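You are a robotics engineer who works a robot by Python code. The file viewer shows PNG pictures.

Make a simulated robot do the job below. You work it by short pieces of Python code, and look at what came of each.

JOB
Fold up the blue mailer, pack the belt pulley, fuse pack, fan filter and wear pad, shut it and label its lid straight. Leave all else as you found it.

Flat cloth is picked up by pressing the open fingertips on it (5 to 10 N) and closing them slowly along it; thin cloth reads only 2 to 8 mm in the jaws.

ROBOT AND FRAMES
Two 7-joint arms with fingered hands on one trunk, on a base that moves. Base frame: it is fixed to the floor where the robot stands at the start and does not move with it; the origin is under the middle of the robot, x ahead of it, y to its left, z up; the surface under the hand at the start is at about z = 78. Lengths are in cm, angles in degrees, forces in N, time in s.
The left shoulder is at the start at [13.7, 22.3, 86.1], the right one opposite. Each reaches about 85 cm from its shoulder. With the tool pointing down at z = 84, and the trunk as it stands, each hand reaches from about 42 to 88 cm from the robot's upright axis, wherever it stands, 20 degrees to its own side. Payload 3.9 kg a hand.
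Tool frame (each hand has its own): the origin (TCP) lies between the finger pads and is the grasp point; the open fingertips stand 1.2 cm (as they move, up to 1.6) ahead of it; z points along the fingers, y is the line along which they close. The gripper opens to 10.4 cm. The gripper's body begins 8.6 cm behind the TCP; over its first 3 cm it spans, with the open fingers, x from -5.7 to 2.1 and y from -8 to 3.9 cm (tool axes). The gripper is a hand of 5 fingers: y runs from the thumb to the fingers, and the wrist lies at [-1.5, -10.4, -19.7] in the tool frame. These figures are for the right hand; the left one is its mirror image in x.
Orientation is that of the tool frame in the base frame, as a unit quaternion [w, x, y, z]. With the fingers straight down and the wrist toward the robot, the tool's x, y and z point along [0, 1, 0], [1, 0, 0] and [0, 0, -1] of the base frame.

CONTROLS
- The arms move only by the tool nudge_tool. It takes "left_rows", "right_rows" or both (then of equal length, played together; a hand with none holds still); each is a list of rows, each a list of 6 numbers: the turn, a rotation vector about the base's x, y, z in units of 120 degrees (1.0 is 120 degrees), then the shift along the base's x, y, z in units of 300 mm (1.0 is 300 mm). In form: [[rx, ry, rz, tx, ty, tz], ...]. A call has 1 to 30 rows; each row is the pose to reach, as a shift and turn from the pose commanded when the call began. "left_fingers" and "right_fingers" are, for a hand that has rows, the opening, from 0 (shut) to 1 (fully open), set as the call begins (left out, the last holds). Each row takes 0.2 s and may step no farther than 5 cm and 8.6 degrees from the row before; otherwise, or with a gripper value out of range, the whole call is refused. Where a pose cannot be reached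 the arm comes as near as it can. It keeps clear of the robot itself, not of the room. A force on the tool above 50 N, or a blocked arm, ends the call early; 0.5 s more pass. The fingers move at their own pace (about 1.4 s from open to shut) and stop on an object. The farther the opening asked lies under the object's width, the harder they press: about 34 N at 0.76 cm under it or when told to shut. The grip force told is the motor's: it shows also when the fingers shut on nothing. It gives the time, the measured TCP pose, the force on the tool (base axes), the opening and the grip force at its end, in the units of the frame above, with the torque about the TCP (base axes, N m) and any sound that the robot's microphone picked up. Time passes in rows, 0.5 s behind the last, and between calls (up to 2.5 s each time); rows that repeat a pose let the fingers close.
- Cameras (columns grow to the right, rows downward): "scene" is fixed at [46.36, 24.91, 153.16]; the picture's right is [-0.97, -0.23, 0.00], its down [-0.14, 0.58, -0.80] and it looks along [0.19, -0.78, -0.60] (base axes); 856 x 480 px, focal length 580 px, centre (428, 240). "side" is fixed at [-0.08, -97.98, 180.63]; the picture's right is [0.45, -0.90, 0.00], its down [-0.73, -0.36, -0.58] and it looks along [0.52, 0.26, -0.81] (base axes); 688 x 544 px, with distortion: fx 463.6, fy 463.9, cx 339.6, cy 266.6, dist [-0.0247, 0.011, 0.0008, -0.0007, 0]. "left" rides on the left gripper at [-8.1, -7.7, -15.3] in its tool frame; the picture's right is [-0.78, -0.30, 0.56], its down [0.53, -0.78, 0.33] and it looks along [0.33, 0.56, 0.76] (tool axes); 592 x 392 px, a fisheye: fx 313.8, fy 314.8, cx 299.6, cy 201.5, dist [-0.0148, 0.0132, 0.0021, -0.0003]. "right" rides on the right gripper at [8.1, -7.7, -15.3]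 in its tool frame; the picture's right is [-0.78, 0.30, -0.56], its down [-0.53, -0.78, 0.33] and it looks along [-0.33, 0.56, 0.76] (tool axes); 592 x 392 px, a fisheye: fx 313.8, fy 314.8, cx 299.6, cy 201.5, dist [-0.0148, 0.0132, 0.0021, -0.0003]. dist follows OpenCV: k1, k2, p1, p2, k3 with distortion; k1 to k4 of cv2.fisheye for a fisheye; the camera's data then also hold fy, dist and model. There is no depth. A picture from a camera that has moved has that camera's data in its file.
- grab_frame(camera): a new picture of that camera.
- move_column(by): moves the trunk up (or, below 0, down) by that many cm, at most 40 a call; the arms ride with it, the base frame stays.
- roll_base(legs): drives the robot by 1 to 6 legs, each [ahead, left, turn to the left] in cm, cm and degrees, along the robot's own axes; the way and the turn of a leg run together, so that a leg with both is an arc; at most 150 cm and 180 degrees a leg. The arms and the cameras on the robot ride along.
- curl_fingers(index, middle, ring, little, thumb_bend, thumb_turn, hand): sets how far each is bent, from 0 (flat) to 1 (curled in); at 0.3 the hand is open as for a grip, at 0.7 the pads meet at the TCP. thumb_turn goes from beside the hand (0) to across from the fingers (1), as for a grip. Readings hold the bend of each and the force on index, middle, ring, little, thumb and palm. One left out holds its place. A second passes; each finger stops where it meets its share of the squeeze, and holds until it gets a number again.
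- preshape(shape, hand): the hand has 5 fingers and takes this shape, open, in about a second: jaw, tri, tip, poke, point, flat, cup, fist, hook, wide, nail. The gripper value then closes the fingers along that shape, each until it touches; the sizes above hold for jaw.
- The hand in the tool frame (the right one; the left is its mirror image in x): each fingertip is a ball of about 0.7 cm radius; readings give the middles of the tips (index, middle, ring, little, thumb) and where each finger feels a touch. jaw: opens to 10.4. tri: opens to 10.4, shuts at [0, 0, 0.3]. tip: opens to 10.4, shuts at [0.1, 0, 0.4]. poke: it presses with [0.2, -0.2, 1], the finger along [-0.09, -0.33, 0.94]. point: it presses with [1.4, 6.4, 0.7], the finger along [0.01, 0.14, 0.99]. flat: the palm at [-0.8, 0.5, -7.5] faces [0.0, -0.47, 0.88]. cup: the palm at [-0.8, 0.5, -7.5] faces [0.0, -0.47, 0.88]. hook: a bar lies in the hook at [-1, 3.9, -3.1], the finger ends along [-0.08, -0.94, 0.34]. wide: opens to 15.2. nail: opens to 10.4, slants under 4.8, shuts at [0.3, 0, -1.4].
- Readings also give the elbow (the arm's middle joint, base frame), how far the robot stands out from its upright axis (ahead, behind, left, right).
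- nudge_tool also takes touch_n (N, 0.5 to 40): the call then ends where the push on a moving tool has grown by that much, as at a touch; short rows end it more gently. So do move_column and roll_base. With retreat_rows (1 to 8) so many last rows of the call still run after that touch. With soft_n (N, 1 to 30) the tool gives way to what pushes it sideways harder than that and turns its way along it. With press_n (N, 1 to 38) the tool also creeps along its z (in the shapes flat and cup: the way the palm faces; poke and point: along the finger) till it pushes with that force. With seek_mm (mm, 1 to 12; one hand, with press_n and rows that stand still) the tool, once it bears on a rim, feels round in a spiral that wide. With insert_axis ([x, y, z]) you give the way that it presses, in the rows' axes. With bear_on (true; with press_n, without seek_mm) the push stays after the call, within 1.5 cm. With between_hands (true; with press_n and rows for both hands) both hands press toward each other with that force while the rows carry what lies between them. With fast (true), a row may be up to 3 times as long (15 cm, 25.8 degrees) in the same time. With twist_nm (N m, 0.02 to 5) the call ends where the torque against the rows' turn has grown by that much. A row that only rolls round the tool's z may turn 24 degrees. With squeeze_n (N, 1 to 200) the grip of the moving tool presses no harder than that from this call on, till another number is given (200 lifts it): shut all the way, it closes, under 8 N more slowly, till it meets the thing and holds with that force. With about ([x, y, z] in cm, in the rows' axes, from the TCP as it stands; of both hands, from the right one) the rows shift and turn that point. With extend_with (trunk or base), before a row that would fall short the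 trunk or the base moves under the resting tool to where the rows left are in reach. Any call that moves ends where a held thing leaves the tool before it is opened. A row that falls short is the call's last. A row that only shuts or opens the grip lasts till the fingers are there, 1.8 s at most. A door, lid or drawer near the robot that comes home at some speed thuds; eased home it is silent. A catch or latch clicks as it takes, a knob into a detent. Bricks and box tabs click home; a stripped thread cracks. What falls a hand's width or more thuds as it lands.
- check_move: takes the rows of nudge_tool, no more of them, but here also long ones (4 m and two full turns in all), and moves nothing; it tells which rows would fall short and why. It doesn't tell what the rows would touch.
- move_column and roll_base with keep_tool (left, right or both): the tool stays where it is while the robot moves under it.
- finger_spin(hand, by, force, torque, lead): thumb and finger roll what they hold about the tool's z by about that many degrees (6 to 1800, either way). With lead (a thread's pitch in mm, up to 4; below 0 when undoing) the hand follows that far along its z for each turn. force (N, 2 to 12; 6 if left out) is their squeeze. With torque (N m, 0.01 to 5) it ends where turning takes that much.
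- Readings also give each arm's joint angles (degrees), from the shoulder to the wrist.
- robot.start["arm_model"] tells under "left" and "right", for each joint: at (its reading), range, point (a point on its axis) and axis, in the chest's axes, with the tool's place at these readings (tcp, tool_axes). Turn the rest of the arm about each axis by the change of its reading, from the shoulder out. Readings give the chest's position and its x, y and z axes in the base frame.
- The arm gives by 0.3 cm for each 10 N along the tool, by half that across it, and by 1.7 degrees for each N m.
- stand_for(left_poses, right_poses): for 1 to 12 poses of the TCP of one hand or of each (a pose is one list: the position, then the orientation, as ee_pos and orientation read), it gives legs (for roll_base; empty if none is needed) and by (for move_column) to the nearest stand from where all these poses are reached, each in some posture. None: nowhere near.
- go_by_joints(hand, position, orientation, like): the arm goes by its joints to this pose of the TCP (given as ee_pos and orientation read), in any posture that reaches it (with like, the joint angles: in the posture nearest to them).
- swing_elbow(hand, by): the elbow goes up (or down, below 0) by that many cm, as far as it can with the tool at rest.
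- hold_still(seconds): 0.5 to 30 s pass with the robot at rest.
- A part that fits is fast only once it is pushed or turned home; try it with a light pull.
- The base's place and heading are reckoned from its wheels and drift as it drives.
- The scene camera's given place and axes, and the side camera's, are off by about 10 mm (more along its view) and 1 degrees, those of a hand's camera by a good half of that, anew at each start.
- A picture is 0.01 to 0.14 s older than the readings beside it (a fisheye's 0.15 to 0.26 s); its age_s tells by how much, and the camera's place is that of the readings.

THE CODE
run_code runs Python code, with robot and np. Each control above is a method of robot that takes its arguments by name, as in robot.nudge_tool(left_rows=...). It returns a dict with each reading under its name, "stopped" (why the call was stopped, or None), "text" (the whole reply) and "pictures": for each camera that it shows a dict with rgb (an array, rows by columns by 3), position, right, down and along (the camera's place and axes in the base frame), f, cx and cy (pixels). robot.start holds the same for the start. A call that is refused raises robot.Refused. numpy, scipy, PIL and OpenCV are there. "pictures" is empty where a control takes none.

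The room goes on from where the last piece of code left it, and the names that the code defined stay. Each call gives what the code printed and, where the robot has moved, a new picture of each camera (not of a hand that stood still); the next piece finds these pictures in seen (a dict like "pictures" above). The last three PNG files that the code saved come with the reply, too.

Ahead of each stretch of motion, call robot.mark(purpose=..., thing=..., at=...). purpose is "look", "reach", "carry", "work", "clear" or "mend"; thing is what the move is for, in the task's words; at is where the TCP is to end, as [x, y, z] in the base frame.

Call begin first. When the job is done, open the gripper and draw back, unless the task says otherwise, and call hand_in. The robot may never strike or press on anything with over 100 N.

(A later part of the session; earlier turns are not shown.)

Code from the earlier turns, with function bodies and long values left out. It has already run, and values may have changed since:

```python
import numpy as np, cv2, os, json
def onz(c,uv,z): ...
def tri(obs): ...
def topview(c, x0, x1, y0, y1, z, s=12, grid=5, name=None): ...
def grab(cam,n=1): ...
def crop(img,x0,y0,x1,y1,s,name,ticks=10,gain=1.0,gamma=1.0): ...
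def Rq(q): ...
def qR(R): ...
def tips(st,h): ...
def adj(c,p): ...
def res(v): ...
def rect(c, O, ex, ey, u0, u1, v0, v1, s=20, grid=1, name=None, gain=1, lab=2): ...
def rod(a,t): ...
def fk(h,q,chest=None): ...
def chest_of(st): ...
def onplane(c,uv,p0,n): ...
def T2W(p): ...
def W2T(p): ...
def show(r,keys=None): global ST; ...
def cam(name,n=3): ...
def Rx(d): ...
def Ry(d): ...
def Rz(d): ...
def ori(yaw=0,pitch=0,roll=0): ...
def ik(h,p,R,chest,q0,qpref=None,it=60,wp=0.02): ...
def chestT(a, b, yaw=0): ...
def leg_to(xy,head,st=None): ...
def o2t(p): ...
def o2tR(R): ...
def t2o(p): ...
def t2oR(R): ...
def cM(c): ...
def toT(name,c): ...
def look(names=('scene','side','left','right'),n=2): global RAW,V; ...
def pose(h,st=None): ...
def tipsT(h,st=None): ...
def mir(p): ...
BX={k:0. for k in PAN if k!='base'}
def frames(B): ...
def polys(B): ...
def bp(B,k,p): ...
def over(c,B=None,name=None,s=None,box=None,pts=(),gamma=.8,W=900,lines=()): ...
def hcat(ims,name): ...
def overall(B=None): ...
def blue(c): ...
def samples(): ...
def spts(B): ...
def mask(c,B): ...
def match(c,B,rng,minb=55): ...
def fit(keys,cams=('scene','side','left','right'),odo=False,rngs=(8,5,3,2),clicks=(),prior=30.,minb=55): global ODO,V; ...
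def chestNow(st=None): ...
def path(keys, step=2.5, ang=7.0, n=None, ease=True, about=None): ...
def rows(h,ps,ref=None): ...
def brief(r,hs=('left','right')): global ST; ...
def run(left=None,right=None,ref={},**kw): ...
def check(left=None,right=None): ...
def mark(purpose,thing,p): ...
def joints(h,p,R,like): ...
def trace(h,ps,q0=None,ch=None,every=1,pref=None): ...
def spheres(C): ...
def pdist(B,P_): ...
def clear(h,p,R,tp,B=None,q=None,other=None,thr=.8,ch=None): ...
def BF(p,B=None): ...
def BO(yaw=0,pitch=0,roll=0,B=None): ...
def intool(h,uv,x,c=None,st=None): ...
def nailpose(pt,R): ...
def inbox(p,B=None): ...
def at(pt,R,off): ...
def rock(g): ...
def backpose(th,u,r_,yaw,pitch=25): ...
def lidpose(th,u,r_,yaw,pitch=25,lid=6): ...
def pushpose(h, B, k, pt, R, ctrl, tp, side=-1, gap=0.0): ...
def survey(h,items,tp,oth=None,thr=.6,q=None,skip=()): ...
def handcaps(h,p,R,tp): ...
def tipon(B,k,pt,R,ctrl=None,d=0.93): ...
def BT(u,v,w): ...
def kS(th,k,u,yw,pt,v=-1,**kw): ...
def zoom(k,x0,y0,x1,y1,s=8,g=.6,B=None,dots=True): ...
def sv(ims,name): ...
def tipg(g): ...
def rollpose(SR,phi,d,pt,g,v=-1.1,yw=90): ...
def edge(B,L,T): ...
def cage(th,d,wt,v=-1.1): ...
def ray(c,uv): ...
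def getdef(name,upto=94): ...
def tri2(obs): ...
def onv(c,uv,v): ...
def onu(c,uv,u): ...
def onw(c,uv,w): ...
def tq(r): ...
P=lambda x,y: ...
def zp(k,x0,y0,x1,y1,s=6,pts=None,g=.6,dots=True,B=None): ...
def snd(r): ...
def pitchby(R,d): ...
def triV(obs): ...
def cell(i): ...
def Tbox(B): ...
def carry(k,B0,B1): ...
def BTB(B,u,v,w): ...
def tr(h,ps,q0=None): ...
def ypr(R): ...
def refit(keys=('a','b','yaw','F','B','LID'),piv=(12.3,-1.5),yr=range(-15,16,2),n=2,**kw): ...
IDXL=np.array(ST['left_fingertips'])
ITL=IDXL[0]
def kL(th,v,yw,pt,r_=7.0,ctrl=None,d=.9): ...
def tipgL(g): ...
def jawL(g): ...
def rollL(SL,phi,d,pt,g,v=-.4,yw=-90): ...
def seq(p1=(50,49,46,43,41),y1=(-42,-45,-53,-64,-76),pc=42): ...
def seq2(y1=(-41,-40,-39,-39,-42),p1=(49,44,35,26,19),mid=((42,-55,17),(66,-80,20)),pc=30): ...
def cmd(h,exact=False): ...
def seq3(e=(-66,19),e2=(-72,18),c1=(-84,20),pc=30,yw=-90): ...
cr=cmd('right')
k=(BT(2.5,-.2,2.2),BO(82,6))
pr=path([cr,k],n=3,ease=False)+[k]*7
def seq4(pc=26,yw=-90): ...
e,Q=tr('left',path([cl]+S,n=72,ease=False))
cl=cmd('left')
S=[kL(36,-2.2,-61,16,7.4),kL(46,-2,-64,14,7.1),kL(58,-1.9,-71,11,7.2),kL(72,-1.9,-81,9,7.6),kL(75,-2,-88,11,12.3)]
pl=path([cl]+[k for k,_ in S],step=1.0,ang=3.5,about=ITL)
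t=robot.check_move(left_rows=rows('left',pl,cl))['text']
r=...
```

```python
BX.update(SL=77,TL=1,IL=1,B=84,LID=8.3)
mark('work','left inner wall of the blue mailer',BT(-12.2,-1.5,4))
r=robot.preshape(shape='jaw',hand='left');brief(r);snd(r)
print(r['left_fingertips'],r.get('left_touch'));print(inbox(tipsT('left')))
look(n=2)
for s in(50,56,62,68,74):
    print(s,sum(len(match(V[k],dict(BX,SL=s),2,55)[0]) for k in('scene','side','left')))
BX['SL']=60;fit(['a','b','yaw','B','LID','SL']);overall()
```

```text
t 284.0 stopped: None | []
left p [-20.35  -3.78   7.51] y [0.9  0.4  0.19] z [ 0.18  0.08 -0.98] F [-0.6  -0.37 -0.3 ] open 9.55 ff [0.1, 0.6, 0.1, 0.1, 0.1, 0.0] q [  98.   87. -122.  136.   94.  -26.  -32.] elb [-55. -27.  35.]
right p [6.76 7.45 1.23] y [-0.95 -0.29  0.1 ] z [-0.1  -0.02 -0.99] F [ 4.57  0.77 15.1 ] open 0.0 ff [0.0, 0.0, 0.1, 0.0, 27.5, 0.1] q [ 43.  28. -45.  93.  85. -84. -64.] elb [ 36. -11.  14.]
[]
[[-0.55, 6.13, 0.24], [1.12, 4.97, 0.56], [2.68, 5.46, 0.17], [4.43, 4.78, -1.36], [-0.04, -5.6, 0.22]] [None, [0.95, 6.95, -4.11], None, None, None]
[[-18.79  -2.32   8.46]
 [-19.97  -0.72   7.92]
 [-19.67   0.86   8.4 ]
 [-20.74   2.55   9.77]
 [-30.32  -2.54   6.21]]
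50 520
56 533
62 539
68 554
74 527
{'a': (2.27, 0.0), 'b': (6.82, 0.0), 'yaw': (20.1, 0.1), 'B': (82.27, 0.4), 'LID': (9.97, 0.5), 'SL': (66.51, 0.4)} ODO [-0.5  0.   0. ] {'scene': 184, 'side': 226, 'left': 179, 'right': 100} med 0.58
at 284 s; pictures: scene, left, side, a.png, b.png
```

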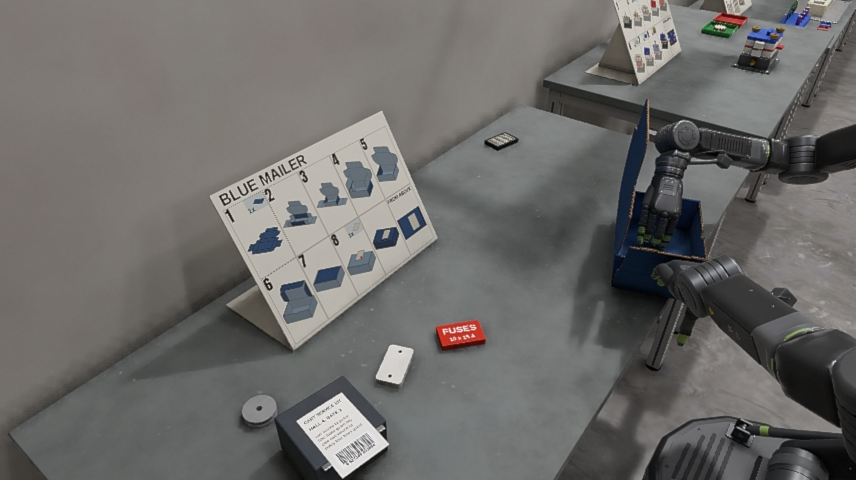

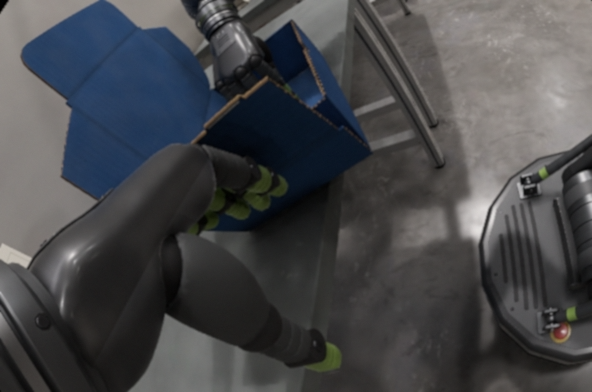

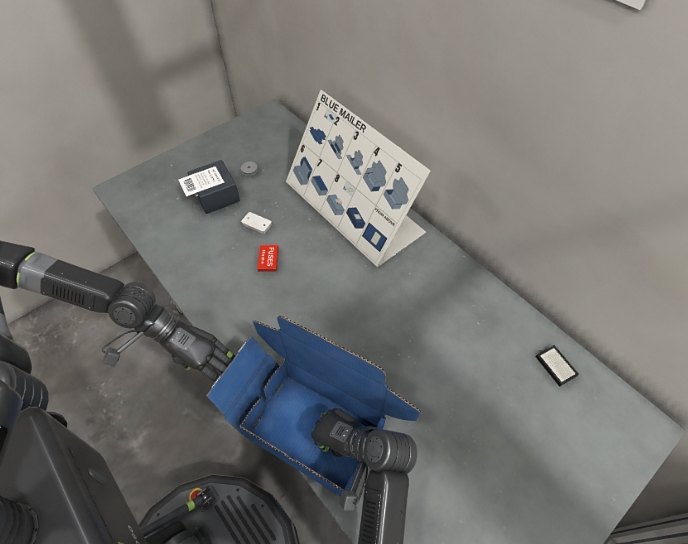

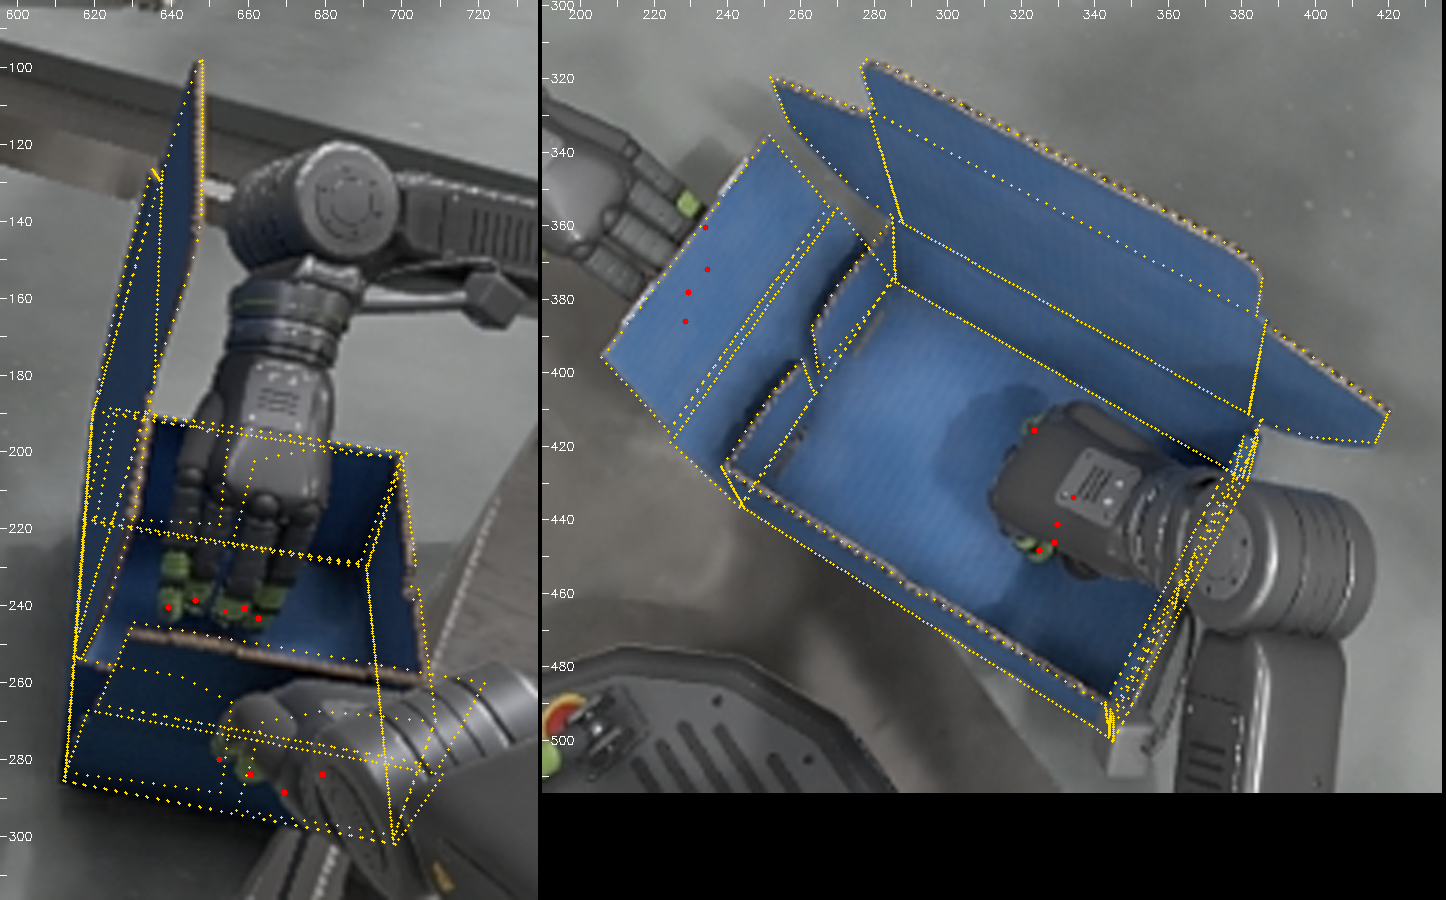

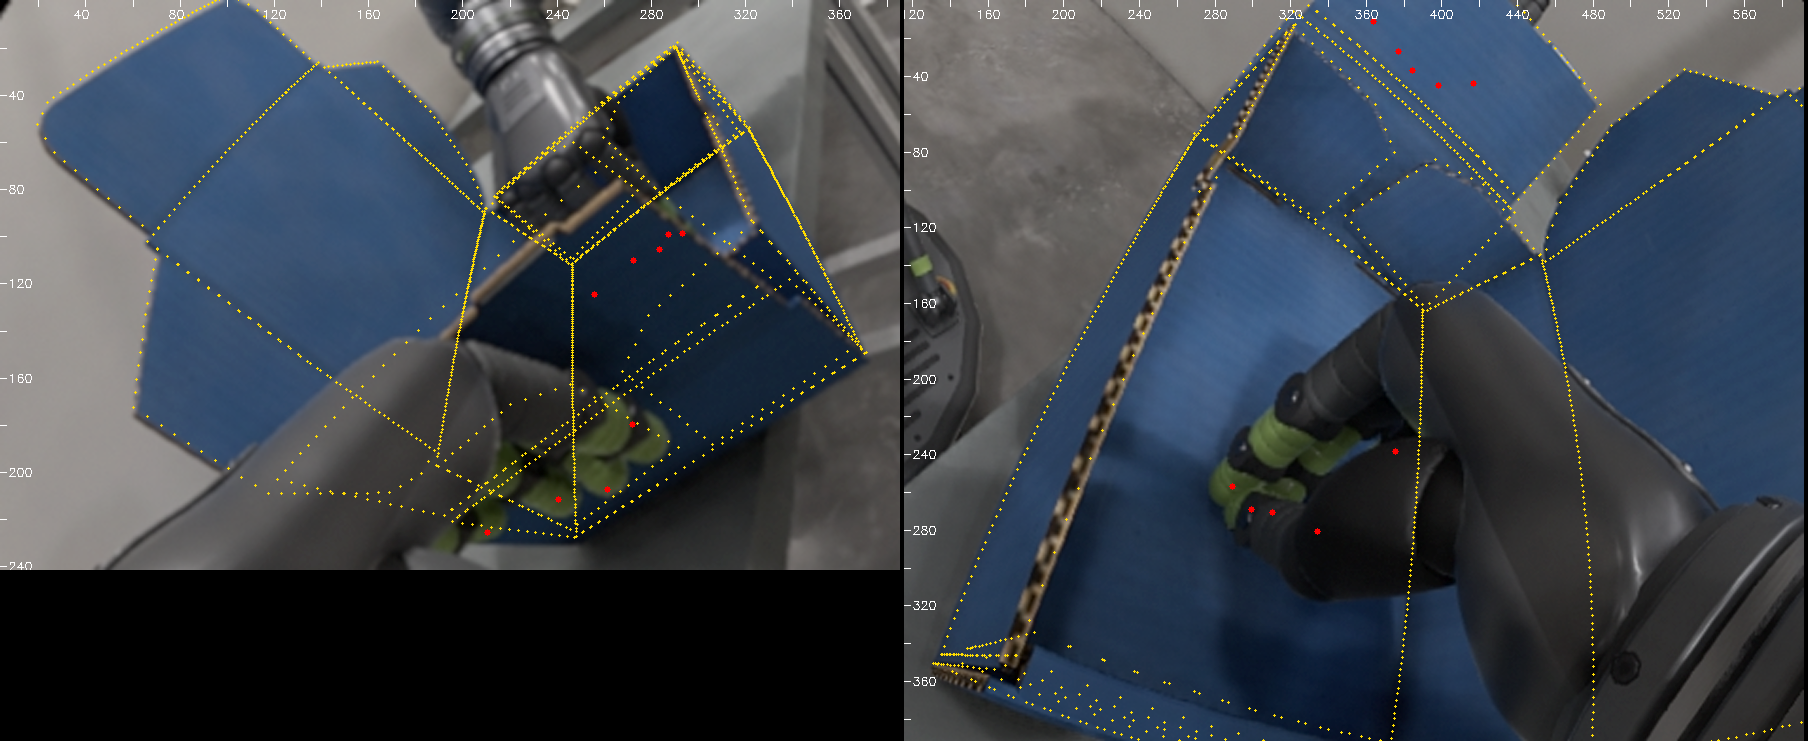

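```python
BX.update(B=84,LID=8.3)
def tipψ(ps,d=4.4,SL=90):
    B_=dict(BX,SL=SL,TL=ps/2,IL=ps/2);return bp(B_,'IL',(-21.1-d,-.3,-.85)),B_
g=.52;cl=cmd('left');Tg=tipgL(g);print(inbox(cl[0]+cl[1]@Tg))
K=[(at(BT(-17.3,-.5,11.2),BO(-89,19),Tg),dict(BX,SL=78)),(at(BT(-14.2,-.3,12.8),BO(-90,26),Tg),dict(BX,SL=88,TL=5,IL=5))]
for ps,pt in[(30,30),(55,32),(80,32),(103,28)]:
    P_,B_=tipψ(ps,4.4,89);K.append((at(P_,BO(-90,pt),Tg),B_));print(ps,inbox(P_),inbox(K[-1][0][0]+K[-1][0][1]@jawL(g)[4]))
othR=handcaps('right',*pose('right'),ST['right_fingertips'])
survey('left',[((B_['SL'],B_['TL']*2),k,B_) for k,B_ in K],jawL(g),oth=othR,thr=.7)
pl=path([cl]+[k for k,_ in K],step=1.1,ang=4,about=Tg);print(len(pl))
t=robot.check_move(left_rows=rows('left',pl,cl))['text'];print(t[:120])
if t.startswith('every row'):
    r=run(left=pl,ref={'left':cl},left_fingers=g,squeeze_n=25);brief(r,['right']);snd(r)
    print(inbox(tipsT('left')),r.get('left_touch'))
    BX.update(SL=87,TL=50,IL=50,EFL=90,EBL=90)
    refit(yr=[0],keys=('a','b','yaw','B','LID','SL','TL'));overall()
```

```text
[-21.22  -0.88   7.9 ]
30 [-11.13  -0.3   12.94] [-17.16  -1.4    9.57]
55 [-9.31 -0.3  11.9 ] [-15.23  -1.4    8.32]
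80 [-8.09 -0.3  10.22] [-14.    -1.4    6.64]
103 [-7.67 -0.3   8.36] [-13.81  -1.4    5.21]
(78, 2) [  88.   83. -109.  134.  105.  -22.  -39.] 0.0 elb [-55. -24.  35.] wr [-32.  -6.  26.] {}
(88, 10) [  78.   79. -100.  132.  115.  -16.  -49.] 0.0 elb [-54. -23.  34.] wr [-31.  -5.  25.] {}
(89, 30.0) [ 72.  74. -95. 131. 113. -12. -48.] 0.0 elb [-53. -20.  32.] wr [-29.  -4.  23.] {'f0/IL': 0.1, 'f2/IL': 0.4, 'f1/IL': 0.1}
(89, 55.0) [ 65.  70. -91. 129. 110.  -9. -47.] 0.0 elb [-53. -19.  30.] wr [-28.  -4.  22.] {'f0/IL': 0.1, 'f2/IL': 0.5, 'f1/IL': 0.1}
(89, 80.0) [ 64.  67. -91. 127. 103.  -8. -42.] 0.0 elb [-52. -18.  29.] wr [-26.  -4.  20.] {'th/EFL': 0.7, 'th/SL': 0.5, 'f0/IL': 0.1, 'f2/IL': 0.5, 'f1/IL': 0.1}
(89, 103.0) [ 69.  64. -97. 126.  80.  -9. -18.] 0.0 elb [-51. -16.  29.] wr [-25.  -3.  20.] {'th/EFL': 0.5, 'th/SL': 0.3, 'f0/IL': 0.1, 'f2/IL': 0.5, 'f1/IL': 0.1}
18
every row is in reach
left fingertips at the last pose, as now bent (base frame): [[19.9, -74.2, 87.6], [21.6, -74.8, 87
t 288.5 stopped: None | ["left joints allow a turn about the tool's z of: [260.0, -50.0]"]
left p [-7.89  1.71  7.  ] y [0.83 0.3  0.47] z [ 0.44  0.17 -0.88] F [ 0.68 -0.58  2.7 ] open 5.48 ff [0.2, 2.4, 0.0, 0.0, 0.0, 0.0] q [  87.   62. -120.  126.  128.    2.  -62.] elb [-51. -14.  34.]
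t 288.5 stopped: None | ["left joints allow a turn about the tool's z of: [260.0, -50.0]"]
right p [6.75 7.46 1.23] y [-0.95 -0.29  0.1 ] z [-0.1  -0.03 -0.99] F [ 3.11  0.36 13.6 ] open 0.0 ff [0.0, 0.0, 0.1, 0.1, 25.8, 0.1] q [ 43.  28. -45.  93.  85. -84. -64.] elb [ 36. -11.  14.]
[]
[[ -8.02  -1.92   8.34]
 [ -8.05  -0.24   8.27]
 [ -8.15   1.4    8.65]
 [ -8.68   3.04   9.75]
 [-14.25  -1.3    5.12]] [[-0.56, 3.1, 0.85], [1.06, 3.43, 1.14], None, None, None]
{'a': (2.09, 0.0), 'b': (6.78, 0.0), 'yaw': (20.07, 0.1), 'B': (82.77, 0.3), 'LID': (8.85, 0.5), 'SL': (91.84, 0.5), 'TL': (74.6, 4.0)} ODO [-0.5  0.   0. ] {'scene': 179, 'side': 220, 'left': 179, 'right': 122} med 0.54
at 289 s; pictures: scene, left, side, a.png, b.png
```

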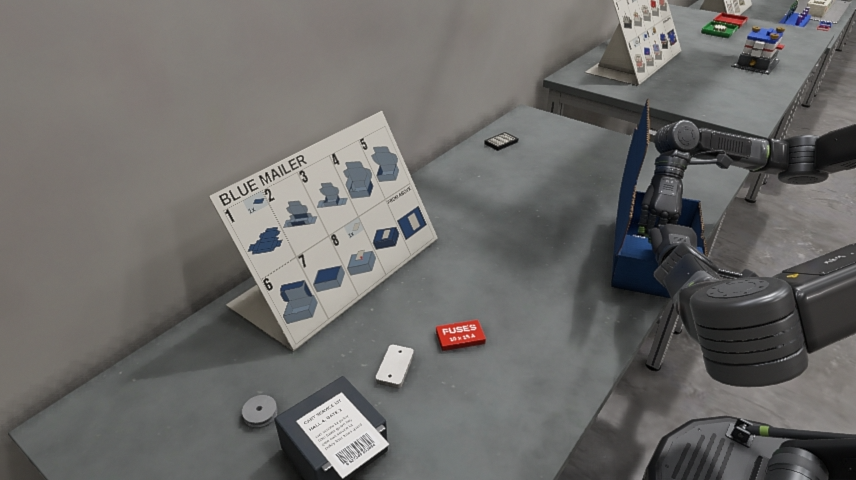

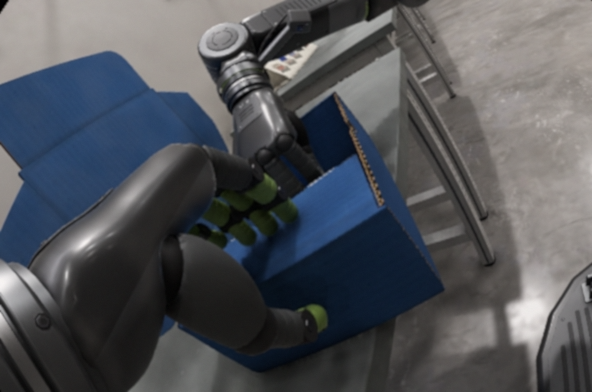

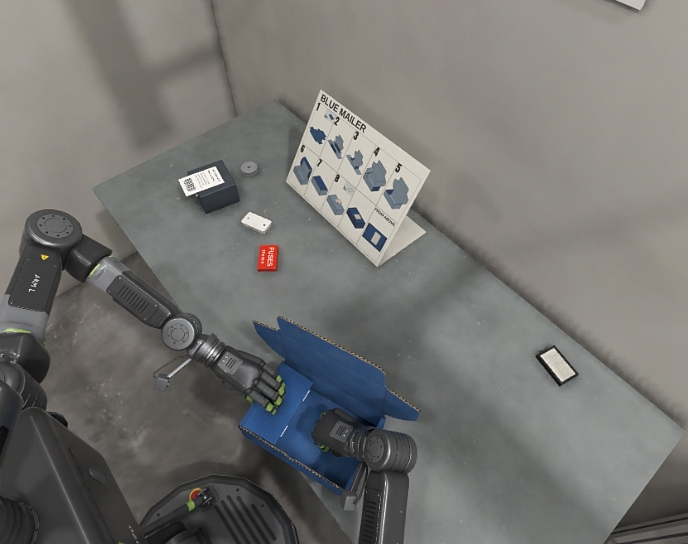

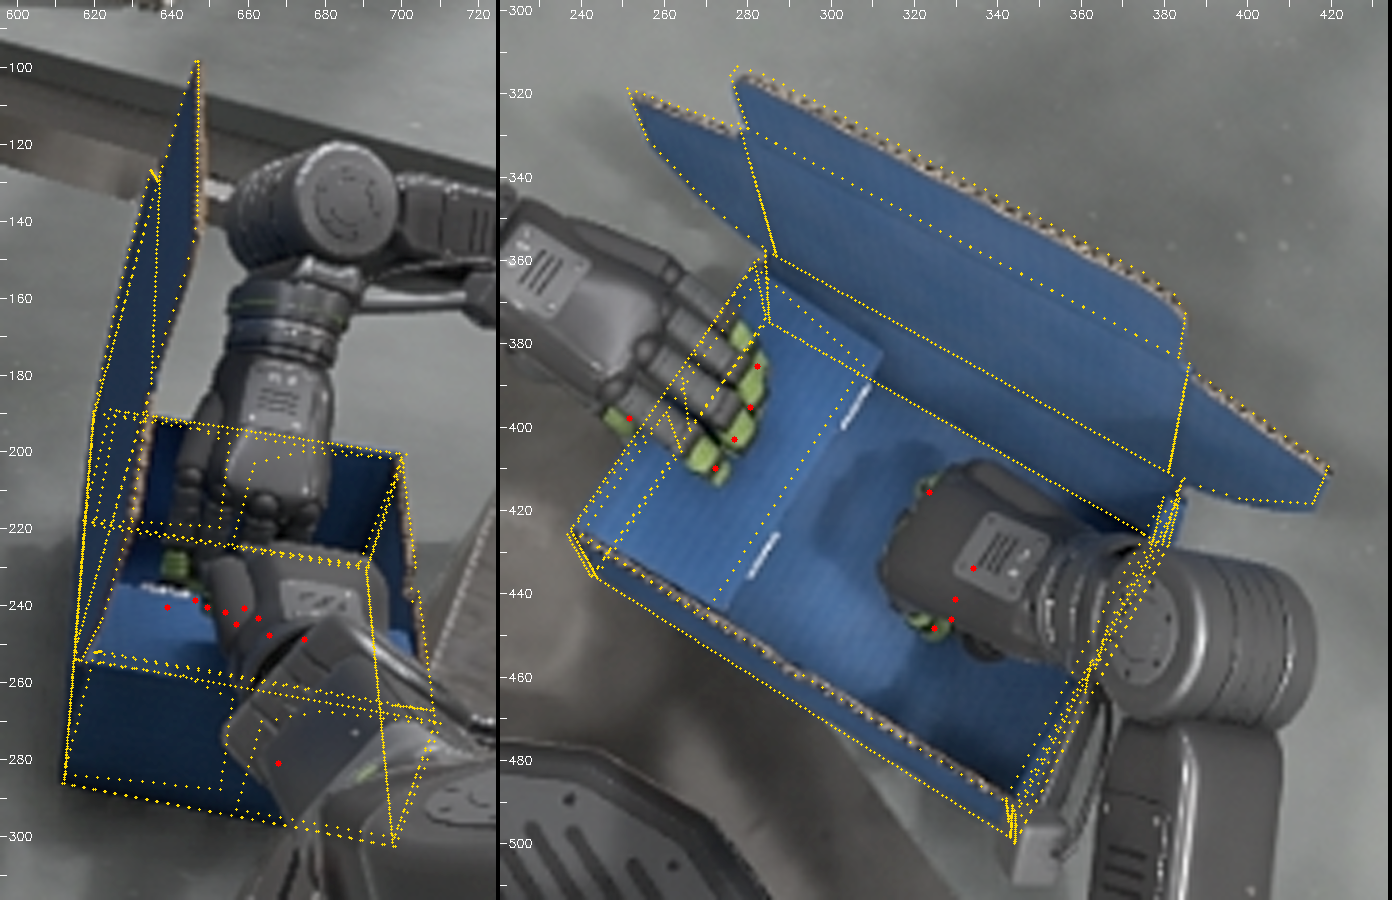

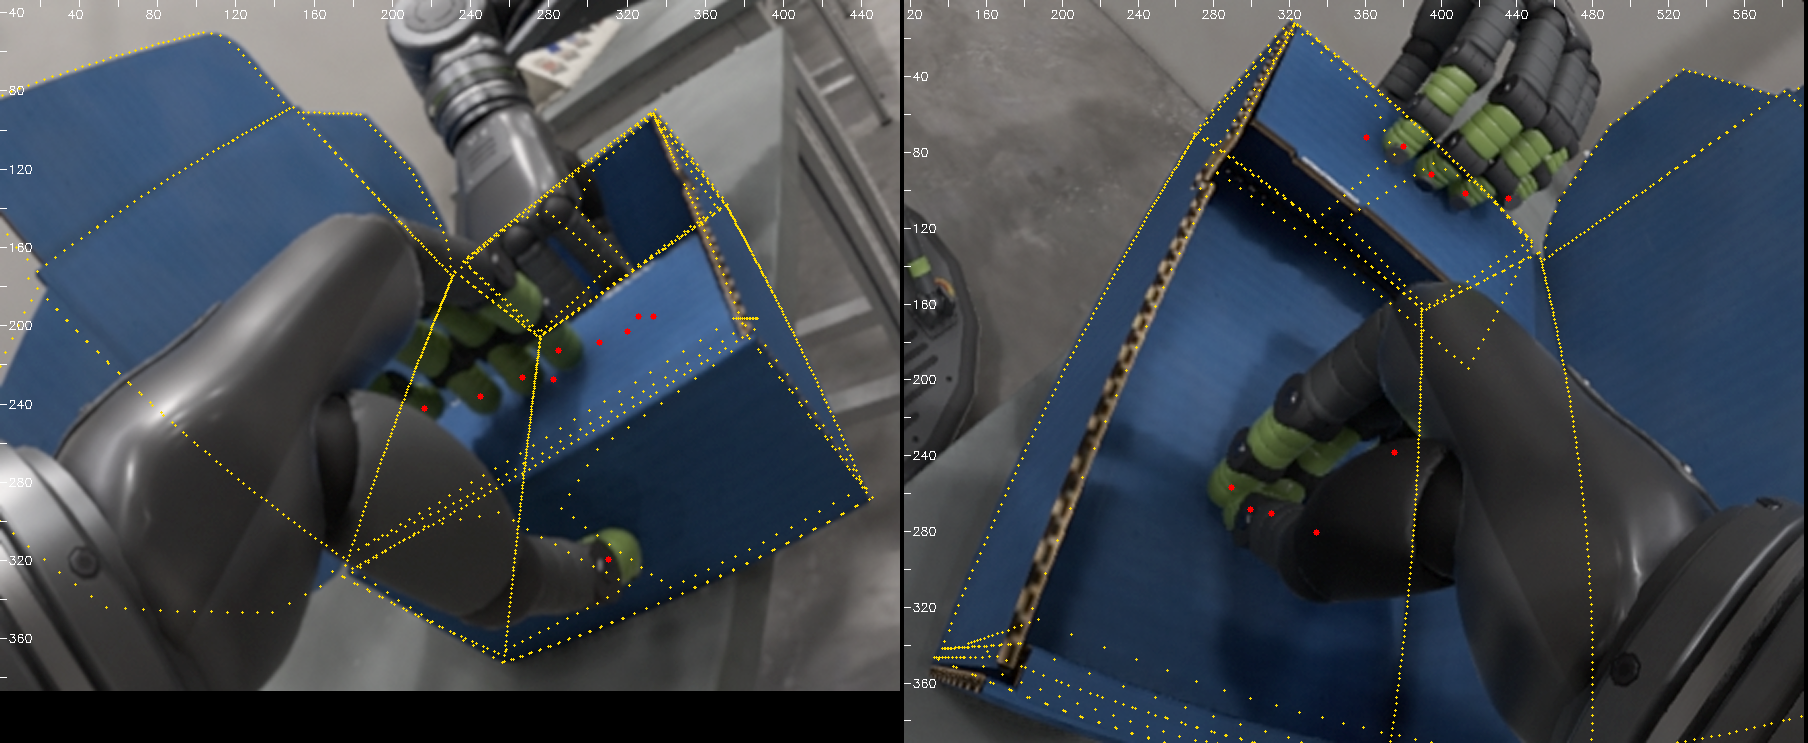

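```python
BX.update(SL=90,TL=51,IL=51,B=84,LID=8)
def cagek(ps,pt,g,d=4.4):
    P_,B_=tipψ(ps,d,90);k=at(P_,BO(-90,pt),tipgL(g));return k,B_,inbox(P_).round(2),inbox(k[0]+k[1]@jawL(g)[4]).round(2)
for a in[(118,22,.44),(132,16,.44),(146,11,.25),(162,5,.25),(176,0,.1)]: print(a,cagek(*a)[2:])
cl=cmd('left');g=.43
K=[cagek(118,22,g)[0],cagek(134,15,g)[0]]
pl=path([cl]+K,n=6,about=tipgL(g))
full=pl+path([K[-1],cagek(162,5,.22)[0],cagek(177,0,.08)[0]],n=8)
t=robot.check_move(left_rows=rows('left',full,cl))['text'];print(t[:200])
if t.startswith('every row'):
    r=run(left=pl,ref={'left':cl},left_fingers=g);snd(r);print(inbox(tipsT('left')).round(2),r.get('left_touch'))
    if not r['stopped'] and max(r['left_finger forces'])<9:
        cl=cmd('left');g=.2
        pl=path([cl,cagek(150,9,.27)[0],cagek(164,4,g)[0]],n=5,about=tipgL(g))
        r=run(left=pl,ref={'left':cl},left_fingers=g);snd(r);print(inbox(tipsT('left')).round(2),r.get('left_touch'))
    BX.update(TL=80,IL=82)
    refit(yr=[0],keys=('a','b','yaw','B','LID'));overall()
```

```text
(118, 22, 0.44) (array([-7.67, -0.3 ,  7.05]), array([-13.34,  -1.4 ,   4.86]))
(132, 16, 0.44) (array([-8.07, -0.3 ,  5.97]), array([-13.94,  -1.4 ,   4.39]))
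(146, 11, 0.25) (array([-8.72, -0.3 ,  5.03]), array([-12.76,  -1.4 ,   4.35]))
(162, 5, 0.25) (array([-9.69, -0.3 ,  4.19]), array([-13.78,  -1.4 ,   3.93]))
(176, 0, 0.1) (array([-10.7 ,  -0.3 ,   3.69]), array([-13.24,  -1.4 ,   3.79]))
left hand would fall short: row 10, 11, 12, 13, 14 (row 10: joint 3, 5 at its end (1 is at the shoulder); short by 0.3 cm and 3.0 degrees; another posture of the arm reaches the last pose; with extend
at 289 s; pictures: scene, side
```

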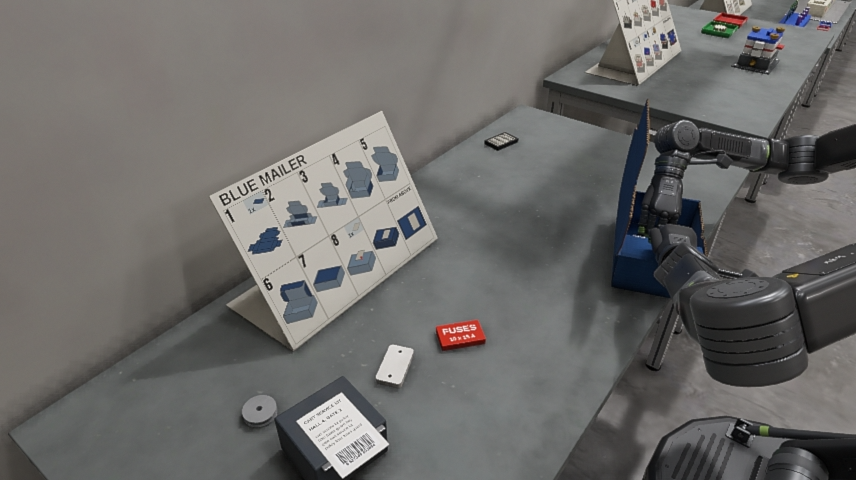

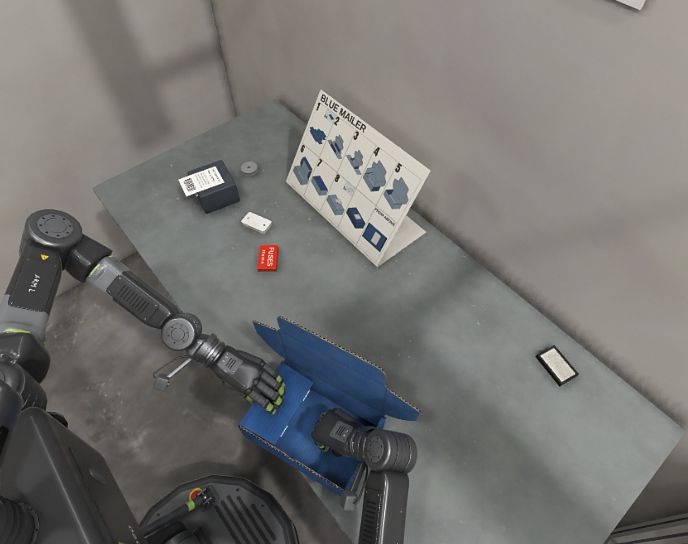

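```python
r=robot.swing_elbow(hand='left',by=-8);brief(r,['left']);snd(r)
cl=cmd('left');g=.43
K=[cagek(118,22,g)[0],cagek(134,15,g)[0]]
pl=path([cl]+K,n=6,about=tipgL(g))
full=pl+path([K[-1],cagek(162,5,.22)[0],cagek(177,0,.08)[0]],n=8)
t=robot.check_move(left_rows=rows('left',full,cl))['text'];print(t[:200]);print(inbox(tipsT('left')).round(2))
if t.startswith('every row'):
    r=run(left=pl,ref={'left':cl},left_fingers=g);snd(r);print(inbox(tipsT('left')).round(2),r.get('left_touch'))
    if not r['stopped'] and max(r['left_finger forces'])<9:
        cl=cmd('left');g=.2
        pl=path([cl,cagek(150,9,.27)[0],cagek(164,4,g)[0]],n=5,about=tipgL(g))
        r=run(left=pl,ref={'left':cl},left_fingers=g);snd(r);print(inbox(tipsT('left')).round(2),r.get('left_touch'))
    BX.update(TL=80,IL=82)
    refit(yr=[0],keys=('a','b','yaw','B','LID'));overall()
```

```text
t 289.0 stopped: None | ['left hand out of reach, approached as far as the arm can: row 1']
left p [-7.89  1.7   6.98] y [0.83 0.31 0.47] z [ 0.44  0.16 -0.88] F [ 0.26 -0.1   1.6 ] open 5.44 ff [0.0, 2.4, 0.0, 0.1, 0.0, 0.1] q [  87.   62. -120.  126.  128.    2.  -62.] elb [-51. -14.  34.]
[]
left hand would fall short: row 10, 11, 12, 13, 14 (row 10: joint 3, 5 at its end (1 is at the shoulder); short by 0.3 cm and 3.0 degrees; another posture of the arm reaches the last pose; with extend
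[[ -7.84  -1.96   8.32]
 [ -7.86  -0.28   8.25]
 [ -7.97   1.37   8.63]
 [ -8.49   3.01   9.72]
 [-14.07  -1.34   5.1 ]]
at 289 s; pictures: scene, side
```

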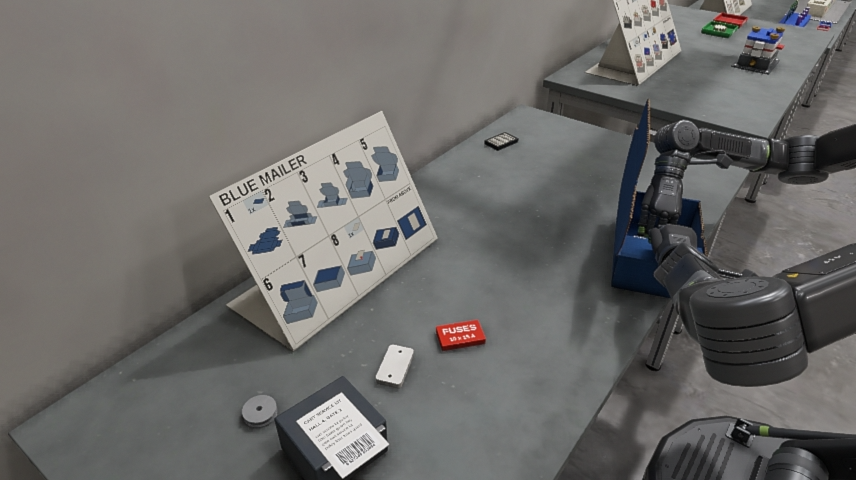

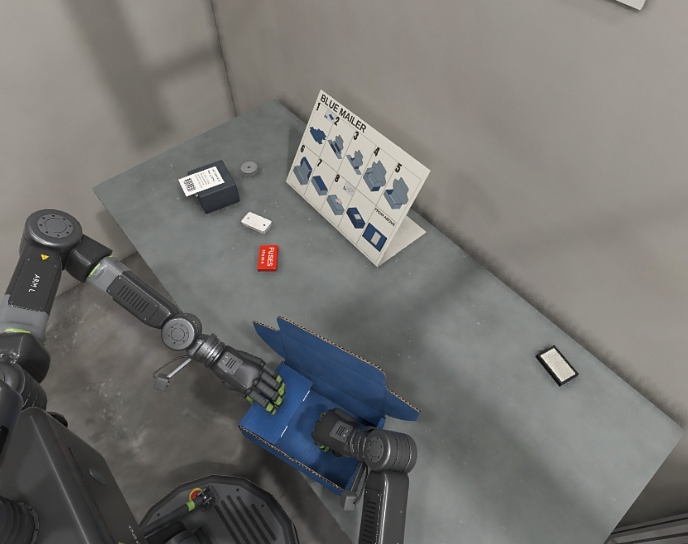

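```python
q=np.array(ST['left_joint angles'],float);ch=chestNow()
P_,R_,_,_=fk('left',q,ch);q2=q.copy();q2[5]-=10;P2,R2,_,_=fk('left',q2,ch);print(ypr(R_),ypr(R2))
def cagek(ps,pt,g,d=4.4,yw=-90,ro=0):
    P_,B_=tipψ(ps,d,90);k=at(P_,BO(yw,pt,ro),tipgL(g));return k,B_,inbox(P_).round(2),inbox(k[0]+k[1]@jawL(g)[4]).round(2)
cl=cmd('left');g=.43
for y1,p1 in[(-94,27),(-96,26),(-98,26),(-96,24),(-100,25)]:
    K=[cagek(108,p1,.48,yw=y1)[0],cagek(120,21,g,yw=y1-1)[0],cagek(134,15,g,yw=y1+1)[0]]
    pl=path([cl]+K,n=8,about=tipgL(g))
    full=pl+path([K[-1],cagek(162,5,.22,yw=-91)[0],cagek(177,0,.08)[0],cagek(177,-12,.08)[0]],n=10)
    print(y1,p1,robot.check_move(left_rows=rows('left',full,cl))['text'][:130].split('\n')[0],tr('left',full)[1][[1,3,7,-1]][:,4:].round().tolist())
```

```text
[-70.   28.1   0.2] [-76.1  23.7  -4.2]
-94 27 every row is in reach [[119.0, -5.0, -54.0], [107.0, -5.0, -39.0], [128.0, 8.0, -47.0], [151.0, 6.0, -36.0]]
-96 26 every row is in reach [[119.0, -5.0, -54.0], [110.0, -12.0, -45.0], [80.0, -21.0, -12.0], [68.0, -60.0, 11.0]]
-98 26 every row is in reach [[119.0, -7.0, -55.0], [114.0, -16.0, -52.0], [86.0, -23.0, -21.0], [68.0, -61.0, 11.0]]
-96 24 every row is in reach [[120.0, -3.0, -53.0], [111.0, -10.0, -45.0], [79.0, -19.0, -11.0], [68.0, -60.0, 11.0]]
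-100 25 every row is in reach [[119.0, -7.0, -55.0], [118.0, -19.0, -57.0], [92.0, -25.0, -28.0], [68.0, -61.0, 11.0]]
at 289 s; pictures: scene, side
```

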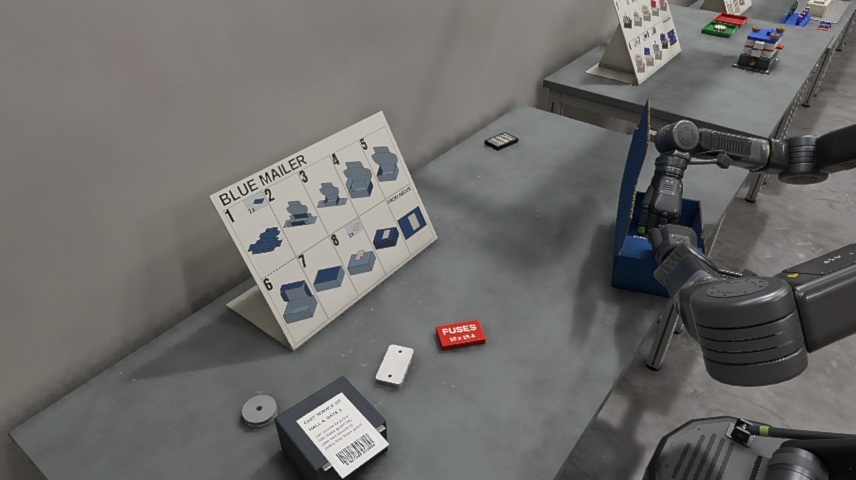

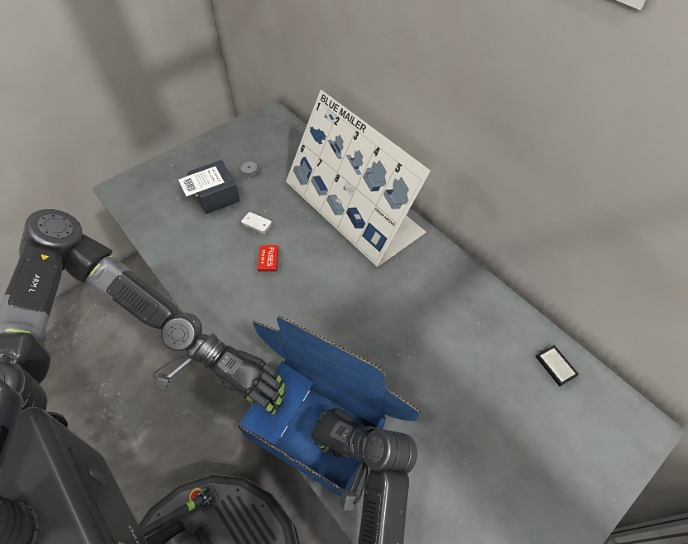

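```python
y1=-97
K=[cagek(108,26,.48,yw=y1)[0],cagek(120,21,g,yw=y1)[0],cagek(134,15,g,yw=-95)[0]]
pl=path([cl]+K,n=7,about=tipgL(g))
mark('work','left inner wall of the blue mailer',BT(-12.1,-1.4,3.9))
r=run(left=pl,ref={'left':cl},left_fingers=g);snd(r);print(inbox(tipsT('left')).round(2),r.get('left_touch'))
if not r['stopped'] and max(r['left_finger forces'])<9 and r['left_joint angles'][5]<0:
    cl=cmd('left');g=.2
    pl=path([cl,cagek(150,9,.27,yw=-92)[0],cagek(164,4,g)[0]],n=5,about=tipgL(g))
    r=run(left=pl,ref={'left':cl},left_fingers=g);snd(r);print(inbox(tipsT('left')).round(2),r.get('left_touch'))
BX.update(TL=80,IL=82)
refit(yr=[0],keys=('a','b','yaw','B','LID'));overall()
```

```text
t 291.4 stopped: stopped in row 7 (left hand): the held thing left the tool; the commanded pose is now the measured one | ["left joints allow a turn about the tool's z of: [200.0, 0.0]", 'stopped in row 7 (left hand): the held thing left the tool; the commanded pose is now the measured one']
left p [-7.89  1.99  5.66] y [0.93 0.25 0.26] z [ 0.25  0.07 -0.97] F [1.05 1.1  2.8 ] open 4.35 ff [1.4, 1.3, 0.0, 0.0, 0.1, 0.0] q [ 111.   46. -143.  124.  129.    3.  -52.] elb [-45.  -7.  42.]
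['stopped in row 7 (left hand): the held thing left the tool; the commanded pose is now the measured one']
[[ -8.09  -1.96   6.06]
 [ -7.96  -0.21   6.02]
 [ -7.85   1.27   6.4 ]
 [ -7.95   2.99   7.65]
 [-13.77  -0.77   4.56]] [[-0.51, 2.65, 0.69], [0.96, 2.56, 0.83], None, None, None]
{'a': (2.18, 0.0), 'b': (6.83, 0.0), 'yaw': (19.98, 0.1), 'B': (83.39, 0.3), 'LID': (9.53, 0.5)} ODO [-0.5  0.   0. ] {'scene': 181, 'side': 214, 'left': 171, 'right': 119} med 0.45
at 291 s; pictures: scene, left, side, a.png, b.png
```

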